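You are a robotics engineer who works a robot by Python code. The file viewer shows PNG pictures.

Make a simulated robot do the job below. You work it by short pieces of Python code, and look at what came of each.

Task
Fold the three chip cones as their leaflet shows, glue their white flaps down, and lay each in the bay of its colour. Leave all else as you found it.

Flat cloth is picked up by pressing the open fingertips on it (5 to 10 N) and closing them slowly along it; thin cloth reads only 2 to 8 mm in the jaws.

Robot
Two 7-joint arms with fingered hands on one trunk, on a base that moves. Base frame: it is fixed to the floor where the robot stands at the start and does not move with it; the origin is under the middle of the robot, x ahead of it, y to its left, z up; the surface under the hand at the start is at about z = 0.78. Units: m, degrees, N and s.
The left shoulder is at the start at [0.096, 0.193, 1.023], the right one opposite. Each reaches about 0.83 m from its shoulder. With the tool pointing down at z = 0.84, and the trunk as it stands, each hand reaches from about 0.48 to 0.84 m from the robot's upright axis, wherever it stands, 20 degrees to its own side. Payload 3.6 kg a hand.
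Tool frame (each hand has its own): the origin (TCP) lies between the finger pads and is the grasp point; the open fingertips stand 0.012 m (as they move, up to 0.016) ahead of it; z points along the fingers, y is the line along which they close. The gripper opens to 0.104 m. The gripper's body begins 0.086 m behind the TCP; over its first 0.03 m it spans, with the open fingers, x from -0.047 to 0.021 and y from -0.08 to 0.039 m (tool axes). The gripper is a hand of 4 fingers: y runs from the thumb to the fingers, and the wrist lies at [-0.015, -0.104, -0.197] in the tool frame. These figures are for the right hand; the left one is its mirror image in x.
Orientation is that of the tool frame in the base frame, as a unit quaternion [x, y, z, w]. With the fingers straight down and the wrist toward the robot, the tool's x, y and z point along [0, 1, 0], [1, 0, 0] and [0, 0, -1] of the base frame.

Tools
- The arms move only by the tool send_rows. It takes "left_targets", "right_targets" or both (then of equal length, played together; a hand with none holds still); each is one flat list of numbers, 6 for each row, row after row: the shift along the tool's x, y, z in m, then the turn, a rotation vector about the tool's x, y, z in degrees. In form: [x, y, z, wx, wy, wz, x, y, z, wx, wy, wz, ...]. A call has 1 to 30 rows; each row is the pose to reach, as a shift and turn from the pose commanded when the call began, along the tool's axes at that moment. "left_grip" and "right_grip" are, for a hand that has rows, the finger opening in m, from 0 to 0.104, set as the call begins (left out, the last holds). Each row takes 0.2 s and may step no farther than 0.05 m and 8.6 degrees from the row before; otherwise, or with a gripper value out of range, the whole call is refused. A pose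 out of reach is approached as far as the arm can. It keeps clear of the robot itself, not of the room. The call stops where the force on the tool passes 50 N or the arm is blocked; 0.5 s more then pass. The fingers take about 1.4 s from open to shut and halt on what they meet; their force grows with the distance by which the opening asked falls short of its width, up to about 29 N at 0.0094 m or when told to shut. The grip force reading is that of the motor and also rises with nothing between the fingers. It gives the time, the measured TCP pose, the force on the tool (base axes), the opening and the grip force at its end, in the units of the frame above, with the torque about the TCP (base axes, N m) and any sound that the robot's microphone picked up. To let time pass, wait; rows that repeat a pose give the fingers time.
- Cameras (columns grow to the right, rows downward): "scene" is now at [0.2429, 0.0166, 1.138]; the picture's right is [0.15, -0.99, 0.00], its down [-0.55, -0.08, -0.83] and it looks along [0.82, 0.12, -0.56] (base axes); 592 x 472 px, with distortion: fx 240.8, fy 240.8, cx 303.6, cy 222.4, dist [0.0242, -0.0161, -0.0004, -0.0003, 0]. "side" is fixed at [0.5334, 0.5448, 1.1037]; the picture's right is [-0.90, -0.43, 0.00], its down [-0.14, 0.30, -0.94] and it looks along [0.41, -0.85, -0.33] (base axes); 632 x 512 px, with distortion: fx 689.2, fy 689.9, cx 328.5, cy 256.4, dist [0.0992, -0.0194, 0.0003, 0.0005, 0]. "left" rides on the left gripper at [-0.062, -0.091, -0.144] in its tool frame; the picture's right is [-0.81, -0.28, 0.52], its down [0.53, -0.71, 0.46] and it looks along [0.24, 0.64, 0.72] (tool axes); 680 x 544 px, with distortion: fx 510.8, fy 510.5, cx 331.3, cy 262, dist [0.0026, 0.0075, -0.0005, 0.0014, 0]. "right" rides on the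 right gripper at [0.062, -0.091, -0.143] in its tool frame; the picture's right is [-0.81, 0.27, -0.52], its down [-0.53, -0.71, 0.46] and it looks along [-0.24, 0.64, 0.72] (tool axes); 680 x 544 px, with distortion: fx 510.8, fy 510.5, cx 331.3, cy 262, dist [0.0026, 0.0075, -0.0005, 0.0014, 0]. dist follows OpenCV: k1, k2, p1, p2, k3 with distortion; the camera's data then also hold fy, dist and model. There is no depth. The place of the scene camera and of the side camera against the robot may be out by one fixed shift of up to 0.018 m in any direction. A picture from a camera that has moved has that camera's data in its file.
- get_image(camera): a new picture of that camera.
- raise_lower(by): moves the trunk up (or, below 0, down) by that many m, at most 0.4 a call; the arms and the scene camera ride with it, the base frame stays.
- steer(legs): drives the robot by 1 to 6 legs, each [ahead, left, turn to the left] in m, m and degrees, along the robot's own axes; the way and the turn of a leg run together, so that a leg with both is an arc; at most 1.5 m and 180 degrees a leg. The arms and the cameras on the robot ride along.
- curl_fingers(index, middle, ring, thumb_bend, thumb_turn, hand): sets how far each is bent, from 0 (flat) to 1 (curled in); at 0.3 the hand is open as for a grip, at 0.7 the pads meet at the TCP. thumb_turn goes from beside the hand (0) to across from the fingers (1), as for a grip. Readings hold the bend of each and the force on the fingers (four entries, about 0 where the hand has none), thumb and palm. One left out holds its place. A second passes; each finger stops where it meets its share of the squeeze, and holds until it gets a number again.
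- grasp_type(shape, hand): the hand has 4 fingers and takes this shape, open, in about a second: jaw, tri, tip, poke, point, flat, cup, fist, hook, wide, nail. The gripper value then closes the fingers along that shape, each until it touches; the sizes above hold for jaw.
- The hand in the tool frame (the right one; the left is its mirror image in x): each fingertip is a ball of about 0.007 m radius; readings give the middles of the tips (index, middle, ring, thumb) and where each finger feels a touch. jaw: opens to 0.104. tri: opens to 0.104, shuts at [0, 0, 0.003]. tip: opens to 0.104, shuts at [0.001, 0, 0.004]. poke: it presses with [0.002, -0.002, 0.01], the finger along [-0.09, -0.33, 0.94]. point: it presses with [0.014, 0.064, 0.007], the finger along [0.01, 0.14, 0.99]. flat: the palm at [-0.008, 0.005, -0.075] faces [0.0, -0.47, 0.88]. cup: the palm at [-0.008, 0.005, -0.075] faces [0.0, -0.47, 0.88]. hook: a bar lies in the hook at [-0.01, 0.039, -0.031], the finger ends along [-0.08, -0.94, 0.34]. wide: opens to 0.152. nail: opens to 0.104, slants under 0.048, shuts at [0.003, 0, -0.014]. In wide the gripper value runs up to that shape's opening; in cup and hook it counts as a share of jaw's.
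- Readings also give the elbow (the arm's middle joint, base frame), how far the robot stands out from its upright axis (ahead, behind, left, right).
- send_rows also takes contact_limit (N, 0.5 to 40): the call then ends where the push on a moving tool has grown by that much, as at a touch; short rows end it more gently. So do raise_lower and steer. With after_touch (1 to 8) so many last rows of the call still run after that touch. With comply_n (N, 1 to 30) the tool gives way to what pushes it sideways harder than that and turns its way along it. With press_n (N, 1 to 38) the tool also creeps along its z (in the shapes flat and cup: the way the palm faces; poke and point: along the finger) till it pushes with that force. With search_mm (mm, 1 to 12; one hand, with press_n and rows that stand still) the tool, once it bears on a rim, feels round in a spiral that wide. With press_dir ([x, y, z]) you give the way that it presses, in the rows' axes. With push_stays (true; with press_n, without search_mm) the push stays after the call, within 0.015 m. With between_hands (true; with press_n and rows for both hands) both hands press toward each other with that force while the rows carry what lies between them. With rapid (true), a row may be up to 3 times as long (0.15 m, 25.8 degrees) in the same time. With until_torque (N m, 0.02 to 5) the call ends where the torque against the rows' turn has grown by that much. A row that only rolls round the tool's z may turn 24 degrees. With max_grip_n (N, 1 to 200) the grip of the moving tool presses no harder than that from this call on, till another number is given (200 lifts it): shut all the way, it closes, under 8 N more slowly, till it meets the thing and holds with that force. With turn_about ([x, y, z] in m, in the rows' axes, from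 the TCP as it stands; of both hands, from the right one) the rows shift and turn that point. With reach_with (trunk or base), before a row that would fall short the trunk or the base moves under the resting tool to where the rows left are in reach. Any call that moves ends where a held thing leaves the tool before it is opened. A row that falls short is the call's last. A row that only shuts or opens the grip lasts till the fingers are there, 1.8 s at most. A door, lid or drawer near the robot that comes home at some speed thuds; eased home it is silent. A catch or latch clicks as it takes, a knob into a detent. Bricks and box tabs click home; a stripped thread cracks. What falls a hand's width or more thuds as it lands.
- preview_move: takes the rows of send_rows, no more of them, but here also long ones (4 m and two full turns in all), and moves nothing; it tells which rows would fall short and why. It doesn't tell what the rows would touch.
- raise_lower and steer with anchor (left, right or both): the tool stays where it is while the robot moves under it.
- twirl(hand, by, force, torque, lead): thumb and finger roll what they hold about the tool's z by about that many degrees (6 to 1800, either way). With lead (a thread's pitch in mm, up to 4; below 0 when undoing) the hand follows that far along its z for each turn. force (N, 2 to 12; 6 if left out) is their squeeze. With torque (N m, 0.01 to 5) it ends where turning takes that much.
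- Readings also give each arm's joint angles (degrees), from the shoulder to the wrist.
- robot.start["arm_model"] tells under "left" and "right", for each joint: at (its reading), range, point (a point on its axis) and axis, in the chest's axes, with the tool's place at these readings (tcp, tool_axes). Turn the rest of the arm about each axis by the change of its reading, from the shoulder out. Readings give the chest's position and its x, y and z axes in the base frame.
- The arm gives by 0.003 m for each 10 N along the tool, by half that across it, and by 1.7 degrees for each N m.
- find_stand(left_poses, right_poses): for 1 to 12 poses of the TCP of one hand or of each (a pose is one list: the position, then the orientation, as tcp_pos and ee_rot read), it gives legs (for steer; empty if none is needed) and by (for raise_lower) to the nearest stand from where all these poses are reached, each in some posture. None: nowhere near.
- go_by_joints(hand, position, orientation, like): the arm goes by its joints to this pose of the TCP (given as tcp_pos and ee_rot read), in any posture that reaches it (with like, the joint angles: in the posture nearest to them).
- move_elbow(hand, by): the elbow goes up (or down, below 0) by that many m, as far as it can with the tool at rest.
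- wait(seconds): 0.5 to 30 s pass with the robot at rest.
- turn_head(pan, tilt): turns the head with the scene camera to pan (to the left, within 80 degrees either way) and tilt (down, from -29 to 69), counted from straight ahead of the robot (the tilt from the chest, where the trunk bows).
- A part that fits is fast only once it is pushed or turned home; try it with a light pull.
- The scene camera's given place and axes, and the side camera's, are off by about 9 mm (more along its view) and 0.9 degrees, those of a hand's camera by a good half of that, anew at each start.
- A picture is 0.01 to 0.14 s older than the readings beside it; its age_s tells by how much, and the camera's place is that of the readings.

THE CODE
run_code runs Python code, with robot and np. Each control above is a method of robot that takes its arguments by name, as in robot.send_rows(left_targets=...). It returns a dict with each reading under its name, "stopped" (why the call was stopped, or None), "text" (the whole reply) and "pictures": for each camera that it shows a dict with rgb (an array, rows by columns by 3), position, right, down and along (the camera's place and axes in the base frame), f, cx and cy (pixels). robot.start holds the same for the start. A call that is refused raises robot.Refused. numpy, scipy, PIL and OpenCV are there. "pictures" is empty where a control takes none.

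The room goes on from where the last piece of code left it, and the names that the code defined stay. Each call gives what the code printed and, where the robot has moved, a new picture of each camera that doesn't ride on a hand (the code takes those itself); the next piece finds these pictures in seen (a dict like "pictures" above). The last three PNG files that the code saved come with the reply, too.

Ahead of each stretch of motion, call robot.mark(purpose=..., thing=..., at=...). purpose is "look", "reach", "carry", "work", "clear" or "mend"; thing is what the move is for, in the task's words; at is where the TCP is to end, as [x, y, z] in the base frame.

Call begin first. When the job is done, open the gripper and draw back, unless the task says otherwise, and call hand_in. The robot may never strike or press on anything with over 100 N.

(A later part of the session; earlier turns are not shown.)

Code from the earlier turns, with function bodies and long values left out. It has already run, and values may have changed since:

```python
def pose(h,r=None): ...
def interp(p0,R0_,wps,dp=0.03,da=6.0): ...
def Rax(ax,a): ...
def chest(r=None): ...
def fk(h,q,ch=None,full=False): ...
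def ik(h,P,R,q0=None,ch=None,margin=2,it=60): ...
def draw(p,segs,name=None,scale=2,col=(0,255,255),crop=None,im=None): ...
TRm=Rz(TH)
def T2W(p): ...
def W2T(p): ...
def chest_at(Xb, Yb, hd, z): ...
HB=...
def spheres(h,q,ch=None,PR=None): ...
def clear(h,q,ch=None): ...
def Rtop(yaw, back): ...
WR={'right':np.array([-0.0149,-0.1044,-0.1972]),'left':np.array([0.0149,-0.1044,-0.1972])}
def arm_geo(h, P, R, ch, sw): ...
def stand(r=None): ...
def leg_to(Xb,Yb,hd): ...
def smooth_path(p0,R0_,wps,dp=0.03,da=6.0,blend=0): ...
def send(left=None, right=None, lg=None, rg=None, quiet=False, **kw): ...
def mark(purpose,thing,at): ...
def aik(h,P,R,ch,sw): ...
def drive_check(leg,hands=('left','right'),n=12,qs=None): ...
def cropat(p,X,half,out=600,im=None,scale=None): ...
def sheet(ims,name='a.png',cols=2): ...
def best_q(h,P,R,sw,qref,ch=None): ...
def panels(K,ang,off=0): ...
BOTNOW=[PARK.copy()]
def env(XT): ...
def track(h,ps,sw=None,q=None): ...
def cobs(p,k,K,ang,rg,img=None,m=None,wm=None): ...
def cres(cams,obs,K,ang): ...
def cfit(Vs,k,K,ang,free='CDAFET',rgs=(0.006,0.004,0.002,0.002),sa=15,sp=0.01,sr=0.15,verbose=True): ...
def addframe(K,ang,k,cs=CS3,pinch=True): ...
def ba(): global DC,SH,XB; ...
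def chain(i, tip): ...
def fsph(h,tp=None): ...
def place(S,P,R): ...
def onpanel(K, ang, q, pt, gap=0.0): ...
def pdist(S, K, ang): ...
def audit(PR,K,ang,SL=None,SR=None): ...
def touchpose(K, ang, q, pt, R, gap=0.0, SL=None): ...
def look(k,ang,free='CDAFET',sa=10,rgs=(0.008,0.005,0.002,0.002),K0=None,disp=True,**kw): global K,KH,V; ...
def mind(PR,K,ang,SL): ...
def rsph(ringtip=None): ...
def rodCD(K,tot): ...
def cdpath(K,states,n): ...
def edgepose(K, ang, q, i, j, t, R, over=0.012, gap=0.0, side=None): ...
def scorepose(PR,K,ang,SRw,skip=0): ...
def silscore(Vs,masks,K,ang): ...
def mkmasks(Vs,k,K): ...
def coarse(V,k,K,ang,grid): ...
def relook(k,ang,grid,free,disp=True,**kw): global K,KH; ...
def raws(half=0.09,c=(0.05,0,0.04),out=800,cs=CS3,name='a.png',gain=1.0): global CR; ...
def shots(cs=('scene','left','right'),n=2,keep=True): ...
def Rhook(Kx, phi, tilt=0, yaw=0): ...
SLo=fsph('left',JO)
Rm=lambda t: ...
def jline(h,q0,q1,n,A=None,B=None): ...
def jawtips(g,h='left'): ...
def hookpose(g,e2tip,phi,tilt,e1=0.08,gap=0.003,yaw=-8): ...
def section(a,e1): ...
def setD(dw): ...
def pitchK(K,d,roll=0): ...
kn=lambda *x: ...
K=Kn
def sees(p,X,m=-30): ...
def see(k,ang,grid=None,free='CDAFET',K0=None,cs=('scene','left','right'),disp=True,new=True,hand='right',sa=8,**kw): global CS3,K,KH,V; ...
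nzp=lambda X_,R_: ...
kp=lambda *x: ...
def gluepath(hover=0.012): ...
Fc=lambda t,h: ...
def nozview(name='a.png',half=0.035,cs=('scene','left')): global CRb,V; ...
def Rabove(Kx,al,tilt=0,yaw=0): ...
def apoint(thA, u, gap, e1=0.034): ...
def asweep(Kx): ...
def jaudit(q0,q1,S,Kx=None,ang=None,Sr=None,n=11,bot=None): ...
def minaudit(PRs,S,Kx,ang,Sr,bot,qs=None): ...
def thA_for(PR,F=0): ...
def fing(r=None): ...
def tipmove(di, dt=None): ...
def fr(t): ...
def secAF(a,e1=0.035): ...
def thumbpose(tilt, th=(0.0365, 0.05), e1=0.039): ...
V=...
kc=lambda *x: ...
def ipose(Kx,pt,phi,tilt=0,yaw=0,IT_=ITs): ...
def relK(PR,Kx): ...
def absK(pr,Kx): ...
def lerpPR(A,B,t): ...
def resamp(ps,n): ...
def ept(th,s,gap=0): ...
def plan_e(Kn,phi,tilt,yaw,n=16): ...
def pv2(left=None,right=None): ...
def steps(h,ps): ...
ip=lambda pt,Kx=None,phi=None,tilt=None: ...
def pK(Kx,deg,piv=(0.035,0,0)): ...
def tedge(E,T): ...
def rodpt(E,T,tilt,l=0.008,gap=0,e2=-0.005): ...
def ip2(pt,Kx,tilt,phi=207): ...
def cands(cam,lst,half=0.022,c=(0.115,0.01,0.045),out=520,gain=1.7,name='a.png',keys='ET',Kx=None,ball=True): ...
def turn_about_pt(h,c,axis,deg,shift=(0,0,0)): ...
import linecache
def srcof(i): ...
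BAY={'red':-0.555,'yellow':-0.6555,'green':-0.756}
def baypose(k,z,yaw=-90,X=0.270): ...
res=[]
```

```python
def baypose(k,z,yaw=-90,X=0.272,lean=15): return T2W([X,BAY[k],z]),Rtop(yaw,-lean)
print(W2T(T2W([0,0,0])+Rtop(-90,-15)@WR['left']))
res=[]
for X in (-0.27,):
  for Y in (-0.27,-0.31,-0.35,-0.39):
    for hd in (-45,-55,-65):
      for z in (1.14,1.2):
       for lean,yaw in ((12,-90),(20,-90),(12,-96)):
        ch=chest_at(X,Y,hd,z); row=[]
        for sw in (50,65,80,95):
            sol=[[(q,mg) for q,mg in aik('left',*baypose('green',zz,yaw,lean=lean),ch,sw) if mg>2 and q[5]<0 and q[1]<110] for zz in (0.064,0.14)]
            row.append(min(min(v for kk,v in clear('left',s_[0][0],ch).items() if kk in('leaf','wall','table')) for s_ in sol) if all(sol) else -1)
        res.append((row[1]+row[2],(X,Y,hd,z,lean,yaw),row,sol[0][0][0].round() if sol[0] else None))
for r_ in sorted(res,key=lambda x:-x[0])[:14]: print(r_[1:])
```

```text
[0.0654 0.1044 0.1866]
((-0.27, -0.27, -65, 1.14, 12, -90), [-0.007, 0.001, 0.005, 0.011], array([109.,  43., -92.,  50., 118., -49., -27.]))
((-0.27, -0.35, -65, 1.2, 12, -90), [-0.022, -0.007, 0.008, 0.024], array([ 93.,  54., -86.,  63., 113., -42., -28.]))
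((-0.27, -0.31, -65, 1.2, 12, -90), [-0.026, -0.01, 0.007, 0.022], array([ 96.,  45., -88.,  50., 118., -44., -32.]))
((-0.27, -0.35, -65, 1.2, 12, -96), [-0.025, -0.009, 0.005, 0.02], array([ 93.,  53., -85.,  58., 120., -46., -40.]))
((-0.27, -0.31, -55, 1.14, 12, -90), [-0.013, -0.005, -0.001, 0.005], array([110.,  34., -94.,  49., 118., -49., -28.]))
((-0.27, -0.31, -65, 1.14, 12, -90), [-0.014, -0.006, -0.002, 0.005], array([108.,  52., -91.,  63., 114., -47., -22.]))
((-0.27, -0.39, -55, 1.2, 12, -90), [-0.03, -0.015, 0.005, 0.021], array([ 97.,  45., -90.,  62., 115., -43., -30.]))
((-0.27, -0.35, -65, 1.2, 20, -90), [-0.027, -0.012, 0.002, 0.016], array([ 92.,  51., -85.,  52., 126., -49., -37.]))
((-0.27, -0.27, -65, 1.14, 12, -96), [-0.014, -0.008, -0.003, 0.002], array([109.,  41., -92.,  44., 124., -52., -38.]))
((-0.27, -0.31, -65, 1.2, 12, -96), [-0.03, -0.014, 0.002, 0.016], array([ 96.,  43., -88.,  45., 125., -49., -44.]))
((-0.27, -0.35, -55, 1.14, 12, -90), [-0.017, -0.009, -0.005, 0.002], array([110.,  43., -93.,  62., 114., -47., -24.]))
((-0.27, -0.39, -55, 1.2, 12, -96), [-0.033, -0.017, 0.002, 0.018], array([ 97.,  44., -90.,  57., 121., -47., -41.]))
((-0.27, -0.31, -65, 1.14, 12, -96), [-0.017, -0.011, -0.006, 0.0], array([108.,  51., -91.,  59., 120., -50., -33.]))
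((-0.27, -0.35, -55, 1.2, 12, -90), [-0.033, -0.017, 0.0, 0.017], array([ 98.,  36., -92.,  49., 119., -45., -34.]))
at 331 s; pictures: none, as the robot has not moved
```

```python
def baypose(k,z,yaw=-90,X=0.265,lean=0,roll=0): return T2W([X,BAY[k],z]),TRm@Rax([1,0,0],roll)@TRm.T@Rtop(yaw,-lean)
res=[]
for X in (-0.27,):
  for Y in (-0.24,-0.29,-0.34,-0.40):
    for hd in (-50,-60,-70):
      for z in (1.14,1.22,1.29):
       for lean,roll in ((0,0),(-10,0),(0,-12),(-10,-12),(0,12)):
        ch=chest_at(X,Y,hd,z); row=[]
        for sw in (50,65,80):
            sol=[[(q,mg) for q,mg in aik('left',*baypose('green',zz,-90,lean=lean,roll=roll),ch,sw) if mg>2 and q[5]<0 and q[1]<110] for zz in (0.064,0.14)]
            row.append(min(min(v for kk,v in clear('left',s_[0][0],ch).items() if kk in('leaf','wall','table')) for s_ in sol) if all(sol) else -1)
        res.append((row[1]+row[2],(X,Y,hd,z,lean,roll),row,sol[0][0][0].round() if sol[0] else None))
for r_ in sorted(res,key=lambda x:-x[0])[:20]: print(r_[1:])
ch=chest_at(-0.27,-0.31,-55,1.14); q=[q for q,mg in aik('left',*baypose('green',0.064),ch,70) if mg>2 and q[5]<0][0]; S=spheres('left',q,ch); print(np.c_[W2T(S[:,:3]),S[:,3],env(W2T(S[:,:3]))['leaf']-S[:,3]].round(3))
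```

```text
((-0.27, -0.24, -70, 1.14, 0, -12), [0.035, 0.046, 0.048], array([ 90.,  54., -65.,  71.,  82., -37., -10.]))
((-0.27, -0.24, -60, 1.14, 0, -12), [0.034, 0.043, 0.045], array([ 99.,  38., -75.,  60.,  87., -37., -16.]))
((-0.27, -0.29, -60, 1.14, 0, -12), [0.031, 0.04, 0.042], array([ 94.,  48., -71.,  74.,  81., -37., -10.]))
((-0.27, -0.29, -50, 1.14, 0, -12), [0.028, 0.037, 0.04], array([100.,  31., -78.,  62.,  88., -37., -17.]))
((-0.27, -0.34, -70, 1.29, 0, 12), [-0.001, 0.024, 0.047], array([ 72.,  42., -65.,  48.,  80., -49., -21.]))
((-0.27, -0.24, -50, 1.14, -10, -12), [0.032, 0.034, 0.034], array([102.,  22., -80.,  54.,  72., -34.,  -9.]))
((-0.27, -0.24, -60, 1.14, -10, -12), [0.034, 0.034, 0.034], array([ 98.,  39., -75.,  69.,  64., -36.,   1.]))
((-0.27, -0.24, -70, 1.14, -10, -12), [0.034, 0.034, 0.034], array([ 89.,  55., -65.,  79.,  59., -38.,   6.]))
((-0.27, -0.24, -70, 1.22, -10, -12), [0.027, 0.034, 0.034], array([ 77.,  47., -66.,  64.,  61., -28.,  -2.]))
((-0.27, -0.29, -50, 1.14, -10, -12), [0.032, 0.034, 0.034], array([ 99.,  33., -78.,  71.,  64., -36.,   0.]))
((-0.27, -0.29, -60, 1.14, -10, -12), [0.033, 0.034, 0.034], array([ 93.,  49., -71.,  82.,  59., -38.,   6.]))
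((-0.27, -0.34, -50, 1.14, 0, -12), [0.024, 0.033, 0.035], array([ 96.,  41., -75.,  76.,  83., -38., -12.]))
((-0.27, -0.34, -50, 1.14, -10, -12), [0.026, 0.034, 0.034], array([ 95.,  42., -75.,  84.,  60., -38.,   4.]))
((-0.27, -0.4, -60, 1.29, 0, 12), [-0.007, 0.021, 0.046], array([ 73.,  39., -69.,  55.,  78., -50., -20.]))
((-0.27, -0.34, -70, 1.29, 0, -12), [-0.001, 0.022, 0.043], array([ 53.,  51., -51.,  64.,  92., -25., -34.]))
((-0.27, -0.4, -70, 1.29, 0, 12), [-0.009, 0.018, 0.047], array([ 60.,  53., -55.,  67.,  74., -51., -15.]))
((-0.27, -0.29, -60, 1.22, -10, -12), [0.023, 0.03, 0.034], array([ 81.,  41., -72.,  67.,  61., -28.,  -2.]))
((-0.27, -0.29, -70, 1.22, -10, -12), [0.02, 0.029, 0.034], array([ 67.,  55., -57.,  78.,  55., -30.,   3.]))
((-0.27, -0.34, -70, 1.29, 0, 0), [-0.008, 0.02, 0.043], array([ 63.,  49., -58.,  59.,  82., -37., -23.]))
((-0.27, -0.24, -70, 1.22, 0, -12), [0.017, 0.026, 0.036], array([ 79.,  45., -66.,  55.,  92., -30., -27.]))
[[-0.017 -0.28   0.333  0.06   0.11 ]
 [ 0.038 -0.303  0.314  0.06   0.056]
 [ 0.093 -0.326  0.295  0.06   0.016]
 [ 0.148 -0.349  0.277  0.06   0.013]
 [ 0.204 -0.372  0.258  0.06   0.053]
 [ 0.219 -0.428  0.258  0.05   0.073]
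 [ 0.231 -0.473  0.259  0.06   0.075]
 [ 0.243 -0.518  0.26   0.066  0.081]
 [ 0.255 -0.562  0.26   0.064  0.094]
 [ 0.268 -0.607  0.261  0.05   0.12 ]
 [ 0.28  -0.652  0.261  0.055  0.127]
 [ 0.277 -0.711  0.189  0.04   0.117]
 [ 0.277 -0.746  0.169  0.034  0.119]
 [ 0.29  -0.771  0.152  0.022  0.143]
 [ 0.262 -0.774  0.152  0.02   0.117]
 [ 0.262 -0.706  0.134  0.018  0.119]
 [ 0.199 -0.652  0.222  0.024  0.079]
 [ 0.235 -0.666  0.214  0.015  0.112]
 [ 0.28  -0.685  0.217  0.042  0.127]]
at 331 s; pictures: none, as the robot has not moved
```

```python
BST=(-0.27,-0.27,-58)
chB=chest_at(*BST,chest()[0][2]); chW=chest()
def Rbay(roll=-10): return TRm@Rax([1,0,0],roll)@TRm.T@Rtop(-90,0)
def to_stand(PR,ch0,ch1):
    M=ch1[1]@ch0[1].T; return ch1[0]+M@(PR[0]-ch0[0]),M@PR[1]
def grabpose(Kx,s=0.078,e2=0.013,phi=183):
    return Kx[0]+Kx[1]@np.array([s,e2,0.0337-0.105*(s-0.007)]),Rhook(Kx,phi,6,0)
Kp=pK(K,-5); GP=grabpose(Kp)
P,R=pose('left'); ps0=interp(P,R,[GP],0.01,3); q0=track('left',ps0)[-1][0]; print('grab',q0.round())
for Pc in ([0.27,-0.42,0.19],[0.25,-0.45,0.19],[0.29,-0.48,0.19]):
  for Rc in (Rbay(-10),Rbay(-25)):
    CB=(T2W(Pc),Rc); CW=to_stand(CB,chB,chW)
    ps=smooth_path(*GP,[CW],0.03,6,1); tl=track('left',ps,q=q0); qc=tl[-1][0]
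    print(Pc,W2T(CW[0]).round(3),len(ps),qc.round(),max(e for q,e in tl).round(4),minaudit(ps,SLo[0],None,None,None,BOTNOW[0],[q for q,e in tl]),drive_check(leg_to(*BST),hands=('left',),qs={'left':qc}))
    q=qc.copy(); o=[]
    for P_,R_ in smooth_path(*CB,[(T2W([0.27,-0.70,0.17]),Rbay()),(T2W([0.268,-0.756,0.13]),Rbay()),(T2W([0.268,-0.756,0.067]),Rbay())],0.03,6,1):
        q,e,a_=ik('left',P_,R_,q,chB); o.append(clear('left',q,chB)['leaf'])
    print('    ',q.round(),round(e,4),min(o),o[-1])
```

```text
grab [ 29.  21. -27. 128.  26.  -0.   2.]
[0.27, -0.42, 0.19] [0.079 0.109 0.177] 14 [-26.  73.  66. 118. 102. -59. -22.] 0.0002 {'table': 0.146, 'wall': 0.343, 'leaf': 0.208, 'tray': 0.388, 'bottle': 0.081} {'left': {'table': 0.232, 'wall': 0.14, 'leaf': 0.132, 'tray': 0.211, 'leg': 0.273, 'bottle': 0.131}}
     [-60. 141.  66.  65. 116. -23. -20.] 0.0 0.046 0.046
[0.27, -0.42, 0.19] [0.079 0.109 0.177] 14 [-64.  68.  87. 119. -49.  33. 129.] 0.0002 {'table': 0.139, 'wall': 0.346, 'leaf': 0.209, 'tray': 0.389, 'bottle': 0.093} {'left': {'table': 0.214, 'wall': 0.14, 'leaf': 0.147, 'tray': 0.214, 'leg': 0.256, 'bottle': 0.117}}
     [-58. 142.  60.  65. -56.  21. 157.] 0.0 0.047 0.047
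[0.25, -0.45, 0.19] [0.072 0.073 0.176] 13 [-13.  76.  53. 121.  96. -58. -13.] 0.0002 {'table': 0.146, 'wall': 0.349, 'leaf': 0.207, 'tray': 0.387, 'bottle': 0.071} {'left': {'table': 0.232, 'wall': 0.16, 'leaf': 0.098, 'tray': 0.202, 'leg': 0.267, 'bottle': 0.123}}
     [-58. 142.  60.  65. 123. -21. -23.] 0.0 0.047 0.047
[0.25, -0.45, 0.19] [0.072 0.073 0.176] 13 [-53.  71.  79. 123. 117. -31. -35.] 0.0004 {'table': 0.139, 'wall': 0.352, 'leaf': 0.208, 'tray': 0.388, 'bottle': 0.085} {'left': {'table': 0.214, 'wall': 0.16, 'leaf': 0.117, 'tray': 0.195, 'leg': 0.251, 'bottle': 0.106}}
     [-64. 140.  73.  65. 109. -26. -17.] 0.0 0.045 0.045
[0.29, -0.48, 0.19] [0.121 0.062 0.175] 13 [ -4.  85.  39. 110. 102. -52. -19.] 0.0002 {'table': 0.142, 'wall': 0.301, 'leaf': 0.204, 'tray': 0.384, 'bottle': 0.07} {'left': {'table': 0.232, 'wall': 0.12, 'leaf': 0.114, 'tray': 0.188, 'leg': 0.277, 'bottle': 0.137}}
     [-56. 143.  56.  65. 130. -19. -27.] 0.0 0.047 0.047
[0.29, -0.48, 0.19] [0.121 0.062 0.175] 13 [-64.  80.  88. 112. -55.  30. 138.] 0.0002 {'table': 0.137, 'wall': 0.304, 'leaf': 0.205, 'tray': 0.386, 'bottle': 0.063} {'left': {'table': 0.214, 'wall': 0.12, 'leaf': 0.125, 'tray': 0.178, 'leg': 0.259, 'bottle': 0.122}}
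     [-59. 142.  63.  65. -60.  22. 159.] 0.0 0.046 0.046
at 331 s; pictures: none, as the robot has not moved
```

```python
qref=np.array([100,45,-70,90,80,-45,-10])
def baypath(CB,k,z=0.067,roll=-10):
    return smooth_path(*CB,[(T2W([0.268,BAY[k]+0.05,0.155]),Rbay(roll)),(T2W([0.268,BAY[k],0.13]),Rbay(roll)),(T2W([0.268,BAY[k],z]),Rbay(roll))],0.03,6,1)
for Pc in ([0.27,-0.45,0.18],[0.28,-0.50,0.18],[0.27,-0.54,0.18]):
  for Rc in (Rbay(-10),Rbay(-20)):
    for sw in (50,65):
        CB=(T2W(Pc),Rc); CW=to_stand(CB,chB,chW); qc=best_q('left',*CW,sw,qref)
        if qc is None: continue
        qs=[q0+(qc-q0)*t for t in np.linspace(0,1,12)]; ps=[fk('left',q) for q in qs]
        ma=minaudit(ps,SLo[0],None,None,None,BOTNOW[0],qs); dc=drive_check(leg_to(*BST),hands=('left',),qs={'left':qc})['left']
        q=qc.copy(); o=[]
        for P_,R_ in baypath(CB,'green'):
            q,e,a_=ik('left',P_,R_,q,chB); o.append(clear('left',q,chB)['leaf'])
        print(Pc,sw,qc.round(),'swing',ma['table'],ma['bottle'],ma['leaf'],'Zmin',min(W2T(p[0])[2] for p in ps).round(3),'drive',dc['leaf'],dc['bottle'],'bay',q.round(),min(o))
```

```text
[0.27, -0.45, 0.18] 50 [ 27.  58.  30. 117.  84. -82. -18.] swing 0.053 0.007 0.173 Zmin 0.096 drive 0.11 0.032 bay [ 80.  27. -29.  65.  58. -60. -23.] 0.018
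[0.27, -0.45, 0.18] 65 [ 13.  68.  34. 117.  91. -68. -17.] swing 0.036 0.011 0.183 Zmin 0.08 drive 0.11 0.086 bay [ 82.  31. -37.  65.  63. -57. -20.] 0.026
[0.27, -0.45, 0.18] 50 [ 17.  54.  38. 118.  89. -72. -24.] swing 0.052 0.009 0.18 Zmin 0.099 drive 0.122 0.01 bay [ 81.  29. -33.  65.  60. -59. -21.] 0.022
[0.27, -0.45, 0.18] 65 [  2.  63.  42. 118.  96. -59. -25.] swing 0.035 0.01 0.186 Zmin 0.082 drive 0.122 0.068 bay [-54. 144.  52.  65. 137. -18. -31.] 0.048
[0.28, -0.5, 0.18] 50 [ 42.  58.  13. 111.  80. -80. -15.] swing 0.056 -0.008 0.162 Zmin 0.1 drive 0.096 0.042 bay [ 79.  26. -27.  65.  56. -62. -23.] 0.014
[0.28, -0.5, 0.18] 65 [ 37.  70.   8. 111.  87. -67. -14.] swing 0.046 -0.003 0.168 Zmin 0.09 drive 0.096 0.094 bay [ 81.  30. -34.  65.  61. -58. -21.] 0.023
[0.28, -0.5, 0.18] 50 [ 31.  56.  22. 113.  84. -69. -21.] swing 0.056 -0.008 0.17 Zmin 0.103 drive 0.101 0.02 bay [ 80.  28. -30.  65.  58. -60. -22.] 0.018
[0.28, -0.5, 0.18] 65 [ 22.  67.  22. 113.  91. -56. -20.] swing 0.043 0.007 0.178 Zmin 0.089 drive 0.101 0.077 bay [ 83.  31. -38.  65.  63. -56. -20.] 0.027
[0.27, -0.54, 0.18] 50 [ 53.  56.   1. 109.  76. -78. -11.] swing 0.064 -0.008 0.15 Zmin 0.108 drive 0.082 0.042 bay [ 79.  26. -27.  65.  56. -62. -23.] 0.014
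[0.27, -0.54, 0.18] 65 [ 54.  68. -10. 109.  83. -66.  -9.] swing 0.059 -0.003 0.153 Zmin 0.103 drive 0.082 0.096 bay [ 82.  30. -35.  65.  61. -58. -21.] 0.024
[0.27, -0.54, 0.18] 50 [ 41.  55.  11. 112.  79. -68. -16.] swing 0.065 -0.005 0.164 Zmin 0.112 drive 0.08 0.025 bay [ 80.  27. -29.  65.  57. -61. -23.] 0.017
[0.27, -0.54, 0.18] 65 [ 37.  67.   5. 112.  86. -55. -14.] swing 0.056 -0.002 0.17 Zmin 0.104 drive 0.08 0.078 bay [ 82.  30. -36.  65.  62. -57. -20.] 0.025
at 331 s; pictures: none, as the robot has not moved
```

```python
def swq(h,q,ch=None):
    ch=ch or chest(); P,R,pts,axs=fk(h,q,ch,True); sw=np.arange(-60,150,3); g=[arm_geo(h,P,R,ch,s) for s in sw]
    return None if g[0] is None else int(sw[np.argmin([np.linalg.norm(x[1]-pts[3]) for x in g])])
print(W2T(GP[0]),(TRm.T@GP[1]).round(2))
for Pc in ([0.27,-0.50,0.18],[0.27,-0.55,0.18]):
  for Rc in (Rbay(-10),Rbay(0)):
    CB=(T2W(Pc),Rc); CW=to_stand(CB,chB,chW)
    for Pm,fr in (([-0.03,-0.22,0.20],0.7),([0.0,-0.2,0.19],0.9),([0.03,-0.2,0.2],0.7),([-0.03,-0.22,0.18],1.0)):
        M=(T2W(Pm),lerpPR(GP,CW,fr)[1]); ps=smooth_path(*GP,[M,CW],0.03,6,2); tl=track('left',ps,q=q0); qc=tl[-1][0]
        ma=minaudit(ps,SLo[0],None,None,None,BOTNOW[0],[q for q,e in tl]); dc=drive_check(leg_to(*BST),hands=('left',),qs={'left':qc})['left']
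        q=qc.copy(); o=[]
        for P_,R_ in baypath(CB,'green'):
            q,e,a_=ik('left',P_,R_,q,chB); o.append(clear('left',q,chB)['leaf'])
        print(Pc,Pm,fr,len(ps),qc.round(),swq('left',qc),'maxJ2,4',np.max([q_ for q_,e in tl],0)[[1,3]].round(),'swing',ma['table'],ma['bottle'],ma['leaf'],'drive',dc['leaf'],dc['bottle'],'bay',q.round(),swq('left',q,chB),min(o))
```

```text
[-0.0998 -0.2464  0.2092] [[ 0.96  0.19  0.2 ]
 [ 0.23 -0.18 -0.96]
 [-0.14  0.97 -0.21]]
[0.27, -0.5, 0.18] [-0.03, -0.22, 0.2] 0.7 19 [ 42.  56.  14. 113.  78. -82. -14.] 48 maxJ2,4 [ 56. 137.] swing 0.151 0.054 0.153 drive 0.087 0.031 bay [ 79.  26. -25.  65.  55. -62. -24.] 36 0.012
[0.27, -0.5, 0.18] [0.0, -0.2, 0.19] 0.9 20 [ 43.  55.  15. 113.  77. -83. -14.] 45 maxJ2,4 [ 55. 137.] swing 0.152 0.053 0.15 drive 0.087 0.026 bay [ 79.  25. -24.  65.  54. -63. -24.] 36 0.011
[0.27, -0.5, 0.18] [0.03, -0.2, 0.2] 0.7 18 [ 37.  67.  10. 113.  85. -70. -12.] 63 maxJ2,4 [ 67. 133.] swing 0.151 0.048 0.15 drive 0.087 0.08 bay [ 81.  29. -33.  65.  60. -59. -21.] 45 0.022
[0.27, -0.5, 0.18] [-0.03, -0.22, 0.18] 1.0 22 [ 47.  46.  18. 113.  72. -92. -17.] 36 maxJ2,4 [ 46. 138.] swing 0.131 0.05 0.138 drive 0.087 -0.01 bay [ 77.  22. -18.  65.  50. -66. -27.] 27 0.001
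[0.27, -0.5, 0.18] [-0.03, -0.22, 0.2] 0.7 20 [ 55.  54.   5. 110.  73. -94. -11.] 45 maxJ2,4 [ 54. 137.] swing 0.151 0.045 0.148 drive 0.089 0.039 bay [ 78.  24. -21.  65.  52. -64. -26.] 33 0.007
[0.27, -0.5, 0.18] [0.0, -0.2, 0.19] 0.9 21 [ 55.  54.   5. 110.  73. -94. -11.] 45 maxJ2,4 [ 54. 137.] swing 0.151 0.044 0.145 drive 0.089 0.039 bay [ 78.  24. -21.  65.  52. -64. -26.] 33 0.007
[0.27, -0.5, 0.18] [0.03, -0.2, 0.2] 0.7 19 [ 54.  64.  -3. 110.  80. -84.  -9.] 57 maxJ2,4 [ 64. 134.] swing 0.151 0.048 0.146 drive 0.089 0.08 bay [ 80.  27. -29.  65.  57. -61. -23.] 39 0.017
[0.27, -0.5, 0.18] [-0.03, -0.22, 0.18] 1.0 24 [  56.   47.    9.  110.   68. -101.  -14.] 36 maxJ2,4 [ 47. 138.] swing 0.127 0.041 0.133 drive 0.089 0.008 bay [ 77.  20. -16.  65.  48. -67. -28.] 27 -0.002
[0.27, -0.55, 0.18] [-0.03, -0.22, 0.2] 0.7 18 [ 55.  52.   1. 108.  73. -82. -12.] 45 maxJ2,4 [ 52. 137.] swing 0.147 0.041 0.152 drive 0.079 0.029 bay [ 79.  25. -24.  65.  54. -63. -24.] 36 0.011
[0.27, -0.55, 0.18] [0.0, -0.2, 0.19] 0.9 19 [ 55.  52.   2. 108.  72. -82. -12.] 45 maxJ2,4 [ 52. 137.] swing 0.148 0.041 0.15 drive 0.079 0.026 bay [ 78.  25. -24.  65.  54. -63. -25.] 33 0.01
[0.27, -0.55, 0.18] [0.03, -0.2, 0.2] 0.7 17 [ 56.  61.  -7. 108.  78. -72. -10.] 57 maxJ2,4 [ 61. 133.] swing 0.148 0.035 0.15 drive 0.079 0.067 bay [ 80.  28. -31.  65.  59. -60. -22.] 42 0.019
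[0.27, -0.55, 0.18] [-0.03, -0.22, 0.18] 1.0 21 [ 56.  44.   7. 108.  67. -90. -15.] 36 maxJ2,4 [ 44. 138.] swing 0.131 0.042 0.138 drive 0.079 -0.007 bay [ 77.  21. -17.  65.  49. -66. -27.] 27 0.001
[0.27, -0.55, 0.18] [-0.03, -0.22, 0.2] 0.7 19 [ 66.  49.  -6. 104.  68. -94. -10.] 42 maxJ2,4 [ 49. 137.] swing 0.15 0.049 0.148 drive 0.082 0.035 bay [ 78.  23. -21.  65.  52. -64. -26.] 33 0.007
[0.27, -0.55, 0.18] [0.0, -0.2, 0.19] 0.9 20 [ 66.  49.  -6. 104.  68. -94. -10.] 42 maxJ2,4 [ 49. 137.] swing 0.15 0.05 0.144 drive 0.082 0.035 bay [ 78.  24. -21.  65.  52. -64. -26.] 33 0.007
[0.27, -0.55, 0.18] [0.03, -0.2, 0.2] 0.7 18 [ 68.  56. -14. 104.  74. -86.  -8.] 51 maxJ2,4 [ 56. 134.] swing 0.15 0.044 0.146 drive 0.082 0.066 bay [ 80.  27. -28.  65.  57. -61. -23.] 39 0.016
[0.27, -0.55, 0.18] [-0.03, -0.22, 0.18] 1.0 23 [  65.   43.   -1.  104.   63. -100.  -13.] 36 maxJ2,4 [ 43. 138.] swing 0.127 0.051 0.133 drive 0.082 0.013 bay [ 77.  21. -16.  65.  48. -67. -28.] 27 -0.002
at 331 s; pictures: none, as the robot has not moved
```

```python
P,R=pose('left'); Kp=pK(K,-4); GP=grabpose(Kp)
e3=K[1][:,2]
w=[(P,R),(P+0.003*e3,R),(P+0.008*e3,R),(P+0.015*e3,R)]+interp(P+0.015*e3,R,[(0.5*(P+0.015*e3+GP[0])+0.004*e3,lerpPR((P,R),GP,0.5)[1]),GP],0.012,3)
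mark('reach','green chip cone',GP[0])
send(left=w,lg=0.085)
a=see('green',[90,87,90,89,84,84],K0=Kp,half=0.10,c=(0.09,0,0.03),free='CDE'); fing()
raws(0.06,(0.10,0,0.04),700,name='b.png',gain=1.5)
```

```text
t 333.9 stopped: None
  left p [0.5357, -0.015, 0.9881] q [0.777, -0.002, -0.102, 0.621] F [0.2, 0.0, 0.2] open 0.0837 gf 0.1 ff [0.0, 0.0, 0.1, 0.0, 0.1, 0.0] J [28.9, 20.6, -27.1, 127.3, 26.2, -0.1, 2.8] elb [0.5782, 0.4706, 0.8298]
  > left joints allow a turn about the tool's z of: [150.0, -20.0]
fit [30, 22, 17] inl 0.97 ang {'C': 90.2, 'D': 87.0, 'A': 90.0, 'F': 89.0, 'E': 90.5, 'T': 84.0} sd [1.  0.4 0.4 0.7 0.8 1.7]
in hand (array([ 0.0371,  0.0075, -0.0054]), array([ 2.8, 19.4, -1.9]))
  left bend [0.38, 0.37, 0.37, 0.38, 0.98] ff [0.0, 0.0, 0.1, 0.0, 0.1, 0.0] tips in K [[0.0707, 0.0071, 0.0781], [0.0878, 0.0069, 0.0788], [0.1039, 0.0108, 0.0795], [0.073, 0.012, -0.0211]] touch None
  right bend [0.7, 0.68, 0.34, 0.74, 1.0] ff [8.9, 6.1, 0.0, 0.0, 14.9, 0.1] tips in K [[0.037, 0.0134, 0.0048], [0.0373, -0.0039, 0.0043], [0.0179, -0.0209, 0.0443], [0.0383, 0.0056, -0.0062]] touch [[0.0061, 0.0047, 0.0022], [-0.011, 0.0055, 0.0034], None, [-0.0011, 0.0027, 0.0022]]
at 334 s; pictures: scene, side, a.png, b.png
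```

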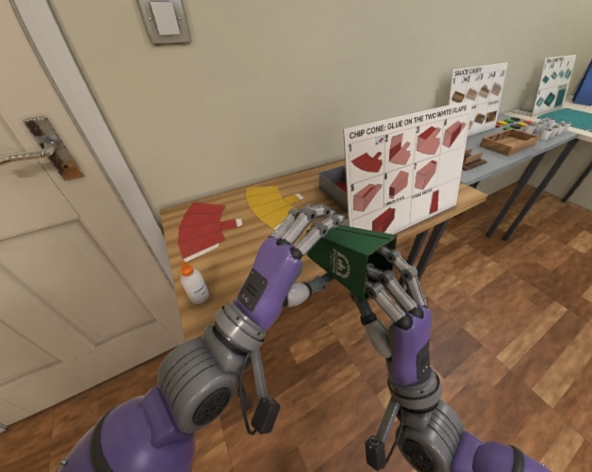

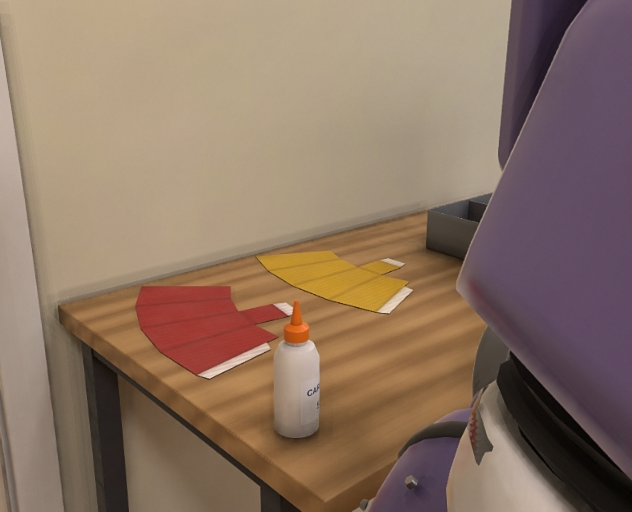

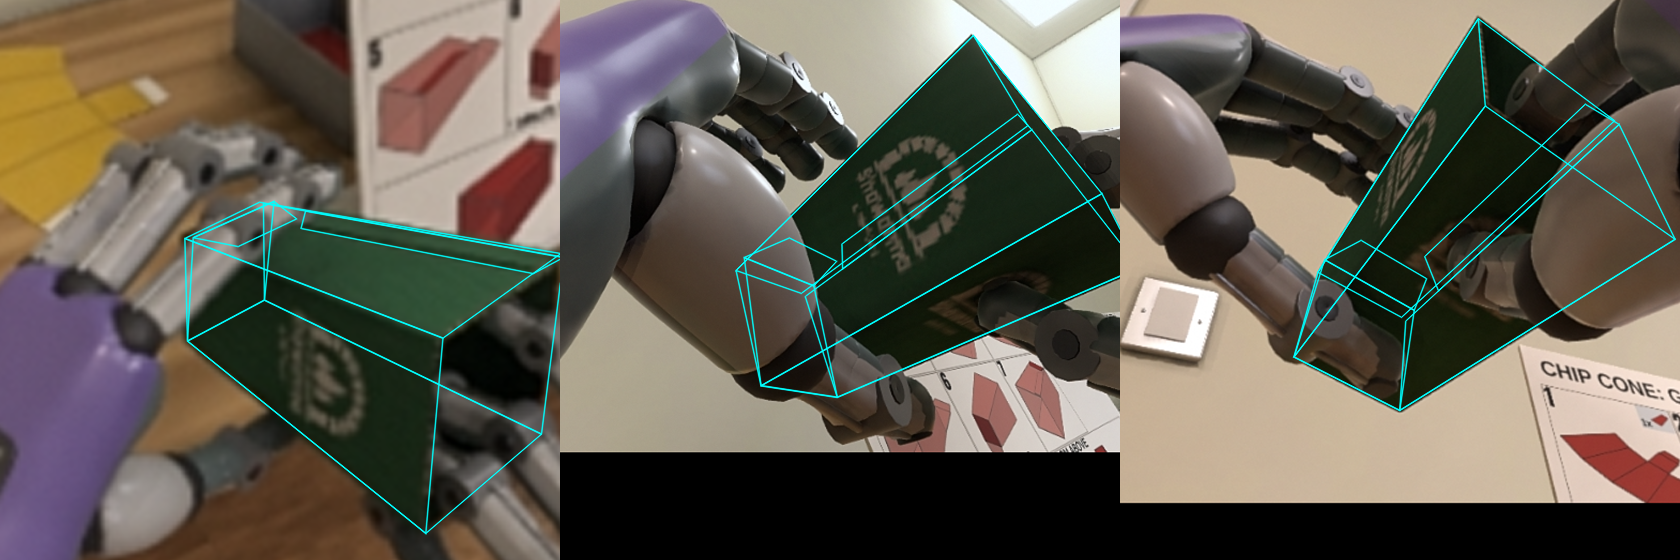

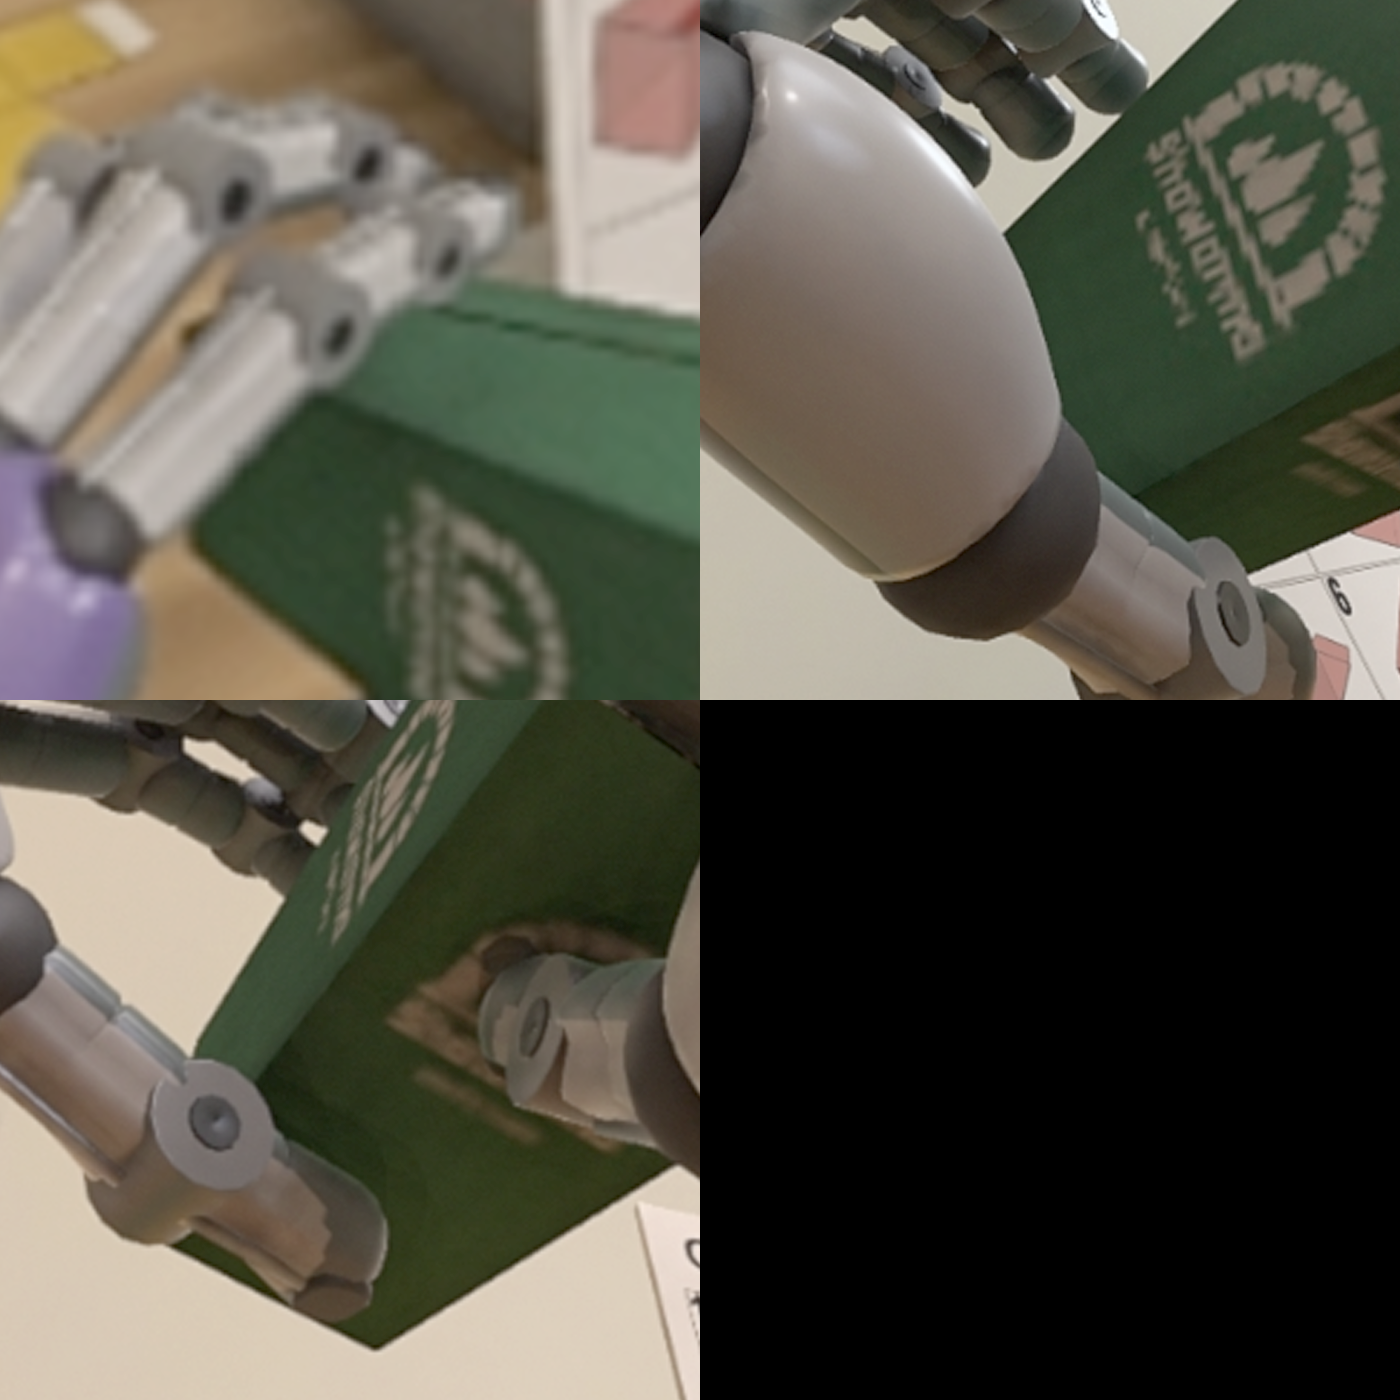

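```python
ims=[]
for cam in ('scene','left','right'):
    p=cropat(V[cam],kp(0.125,0,0.03),0.055,520); p['rgb']=np.clip(255*(p['rgb']/255.)**(1/1.5),0,255).astype(np.uint8)
    Pn=panels(K,[90,87,90,89,45,40]); ims.append((p['rgb'],np.array(draw(p,[(Pn[k][i],Pn[k][(i+1)%4]) for k in 'ET' for i in range(4)],scale=1,col=(0,255,255)))))
sheet([x[0] for x in ims]+[x[1] for x in ims],'a.png',3)
```

```text
at 334 s; pictures: a.png
```

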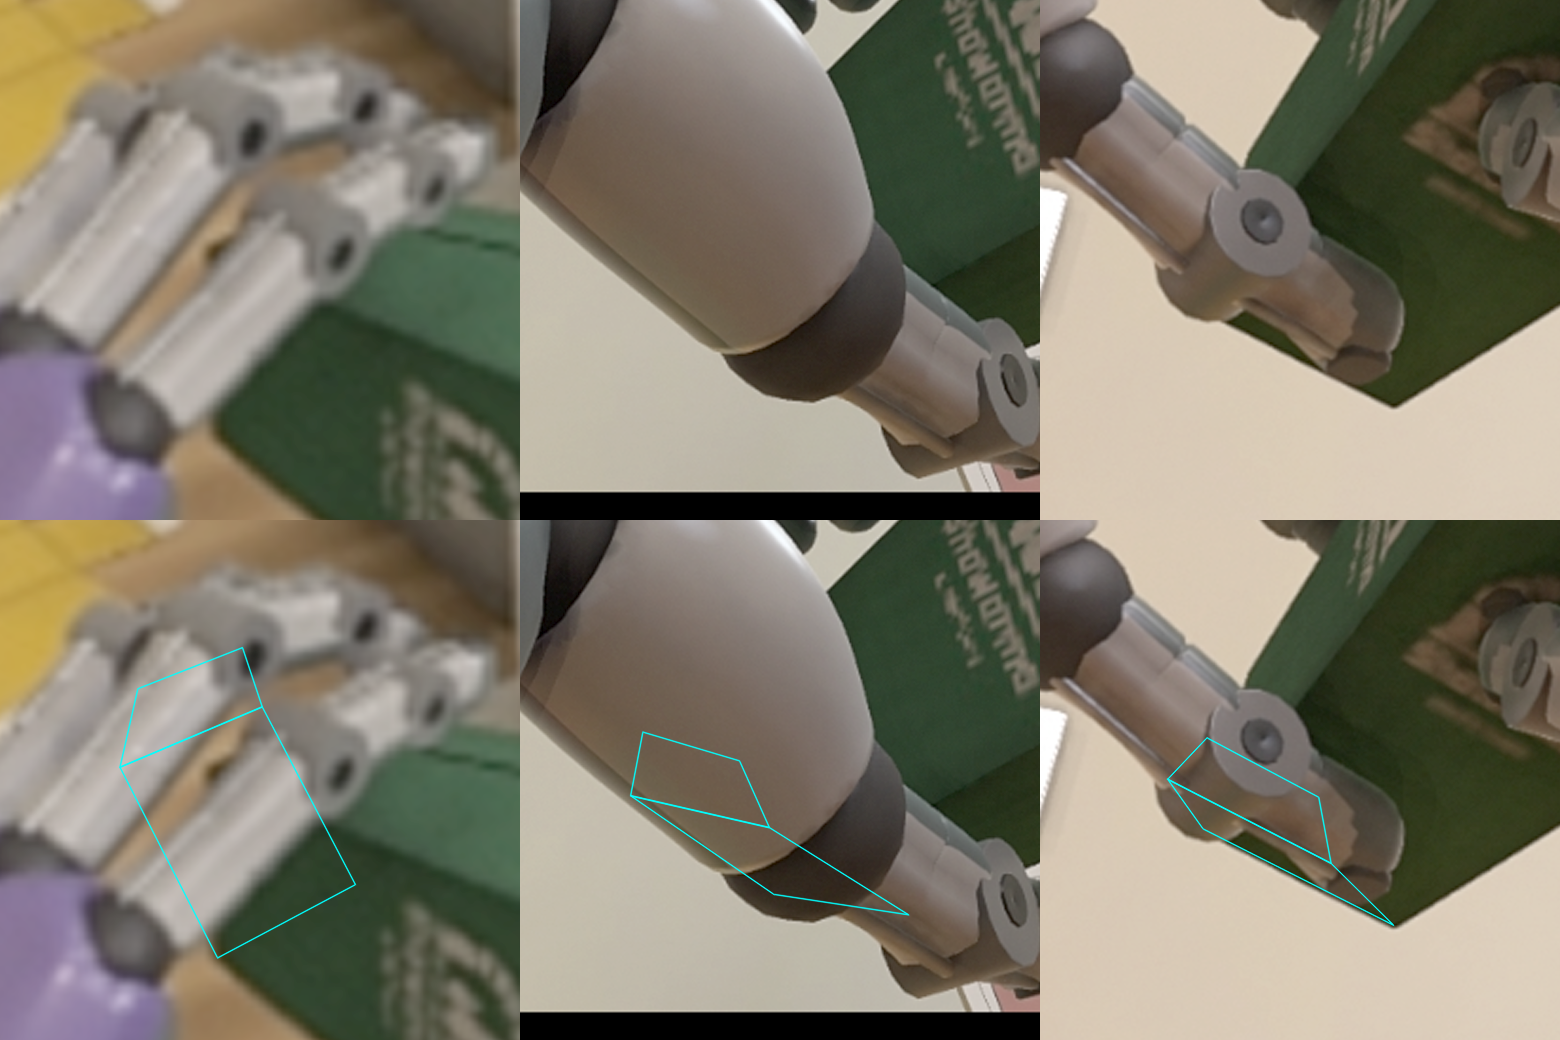

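```python
GP=grabpose(K)
mark('reach','green chip cone',GP[0])
r=send(left=interp(*pose('left'),[(*GP,2)],0.01,3)+[GP]*5,lg=0.04,max_grip_n=6); fing()
a=see('green',[90,87,90,89,84,84],half=0.10,c=(0.07,0,0.03),free='CD'); print(r['left_fingertips'])
```

```text
t 335.4 stopped: None
  left p [0.5375, -0.0133, 0.9827] q [0.78, 0.024, -0.125, 0.613] F [0.6, -1.2, 0.1] open 0.0464 gf 6.3 ff [4.1, 1.3, 1.1, 0.0, 6.1, 0.0] J [27.1, 18.3, -25.5, 127.6, 26.9, -1.6, 3.5] elb [0.562, 0.4734, 0.8299]
  > left joints allow a turn about the tool's z of: [160.0, -20.0]
  left bend [0.52, 0.53, 0.54, 0.51, 1.0] ff [4.1, 1.3, 1.1, 0.0, 6.1, 0.0] tips in K [[0.0734, 0.0084, 0.0545], [0.0914, 0.0089, 0.052], [0.1074, 0.0124, 0.0488], [0.0742, 0.0123, -0.0089]] touch [[-0.0072, 0.0254, 0.0041], [0.0106, 0.0234, 0.0043], [0.0267, 0.0234, 0.0013], [0.0001, -0.0276, 0.0034]]
  right bend [0.7, 0.68, 0.34, 0.74, 1.0] ff [8.8, 6.0, 0.0, 0.0, 15.3, 0.1] tips in K [[0.0368, 0.0133, 0.0046], [0.037, -0.004, 0.0041], [0.0176, -0.021, 0.0442], [0.0381, 0.0055, -0.0063]] touch [[0.0055, 0.0047, 0.0009], [-0.011, 0.0049, 0.0032], None, [-0.0007, 0.0025, 0.0024]]
fit [27, 24, 19] inl 0.92 ang {'C': 90.0, 'D': 87.4, 'A': 90.0, 'F': 89.0, 'E': 84.0, 'T': 84.0} sd [0.8 0.4 0.5 0.8 0.8]
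in hand (array([ 0.0364,  0.0076, -0.0055]), array([ 2.5, 19.8, -1.5]))
[[-0.007, 0.0302, 0.004], [0.0111, 0.0296, 0.0035], [0.0274, 0.0279, 0.0001], [0.0004, -0.0329, 0.0035]]
at 335 s; pictures: scene, side, a.png
```

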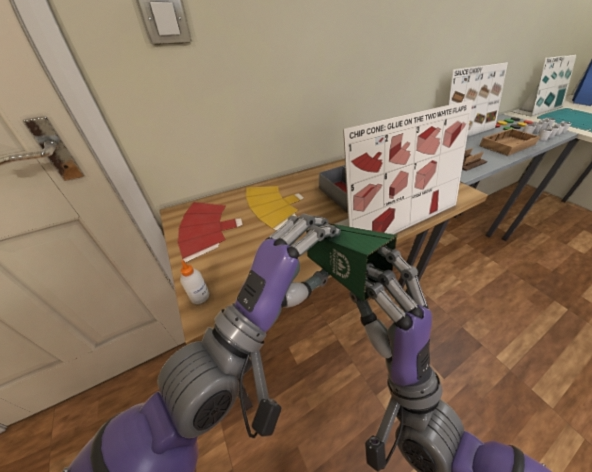

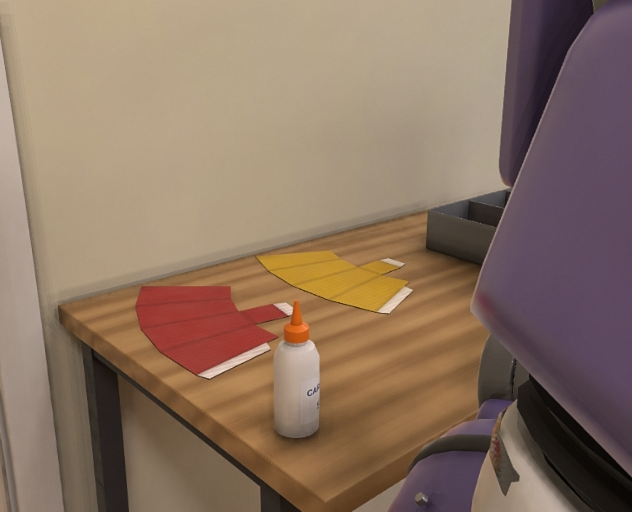

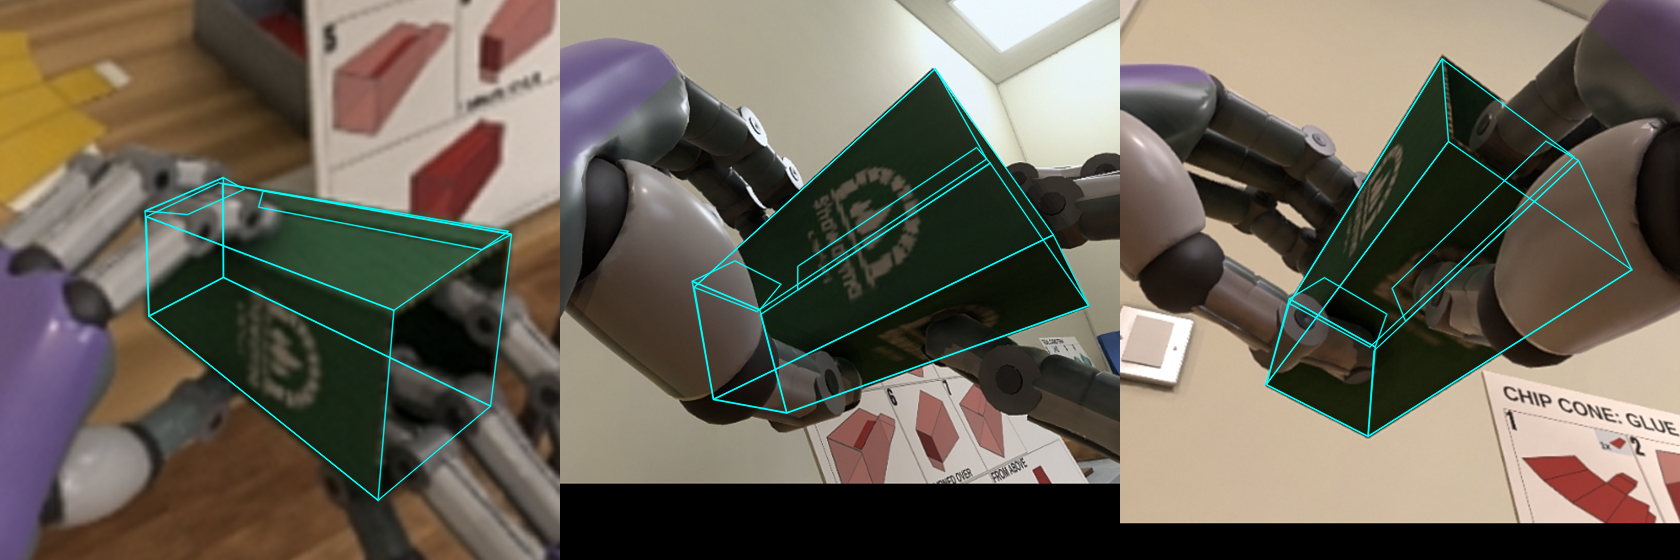

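```python
P,R=pose('right'); e1=K[1][:,0]; tgt=(P-0.075*e1,R)
S2=fsph('right',jawtips(0.022,'right'))[0]
w=[(P,R),(P,R),(P-0.006*e1,R)]+interp(P-0.006*e1,R,[tgt],0.018,5)
print([round(min(v.min() for v in pdist(place(S2,*x),K,a).values()),4) for x in w],track('right',w)[-1])
mark('clear','green chip cone',tgt[0])
r=send(right=w,rg=0.022); print(r['left_finger forces'])
a=see('green',[90,87,90,89,84,84],K0=K,hand=None,half=0.10,c=(0.07,0,0.03),free='CDA')
P,R=pose('left'); KL=(R.T@(K[0]-P),R.T@K[1]); print(KL)
```

```text
[np.float64(0.0018), np.float64(0.0018), np.float64(0.0024), np.float64(0.0043), np.float64(0.0068), np.float64(0.0146), np.float64(0.0259)] (array([ 23.6457,  48.5357, -41.7446, 119.152 ,  43.4109,  60.9506,  -3.7995]), np.float64(2.4318179503623525e-06))
t 338.1 stopped: None
  right p [0.4211, 0.002, 0.9662] q [0.54, 0.333, 0.535, 0.558] F [-0.3, 0.3, 0.9] open 0.0244 gf 0.1 ff [0.1, 0.0, 0.0, 0.1, 0.0, 0.0] J [23.6, 48.2, -41.3, 119.0, 43.1, 60.5, -3.3] elb [-0.0184, 0.098, 0.9071]
  > right joints allow a turn about the tool's z of: [70.0, -150.0]
[3.9, 1.2, 1.3, 0.0, 6.1, 0.0]
fit [35, 27, 40] inl 0.96 ang {'C': 90.0, 'D': 87.3, 'A': 88.7, 'F': 89.0, 'E': 84.0, 'T': 84.0} sd [0.6 0.3 0.3 0.6 0.8 0.8]
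(array([-0.0744, -0.0305,  0.0143]), array([[ 0.9962,  0.0158, -0.0852],
       [ 0.0858, -0.0366,  0.9956],
       [ 0.0127, -0.9992, -0.0378]]))
at 338 s; pictures: scene, side, a.png
```

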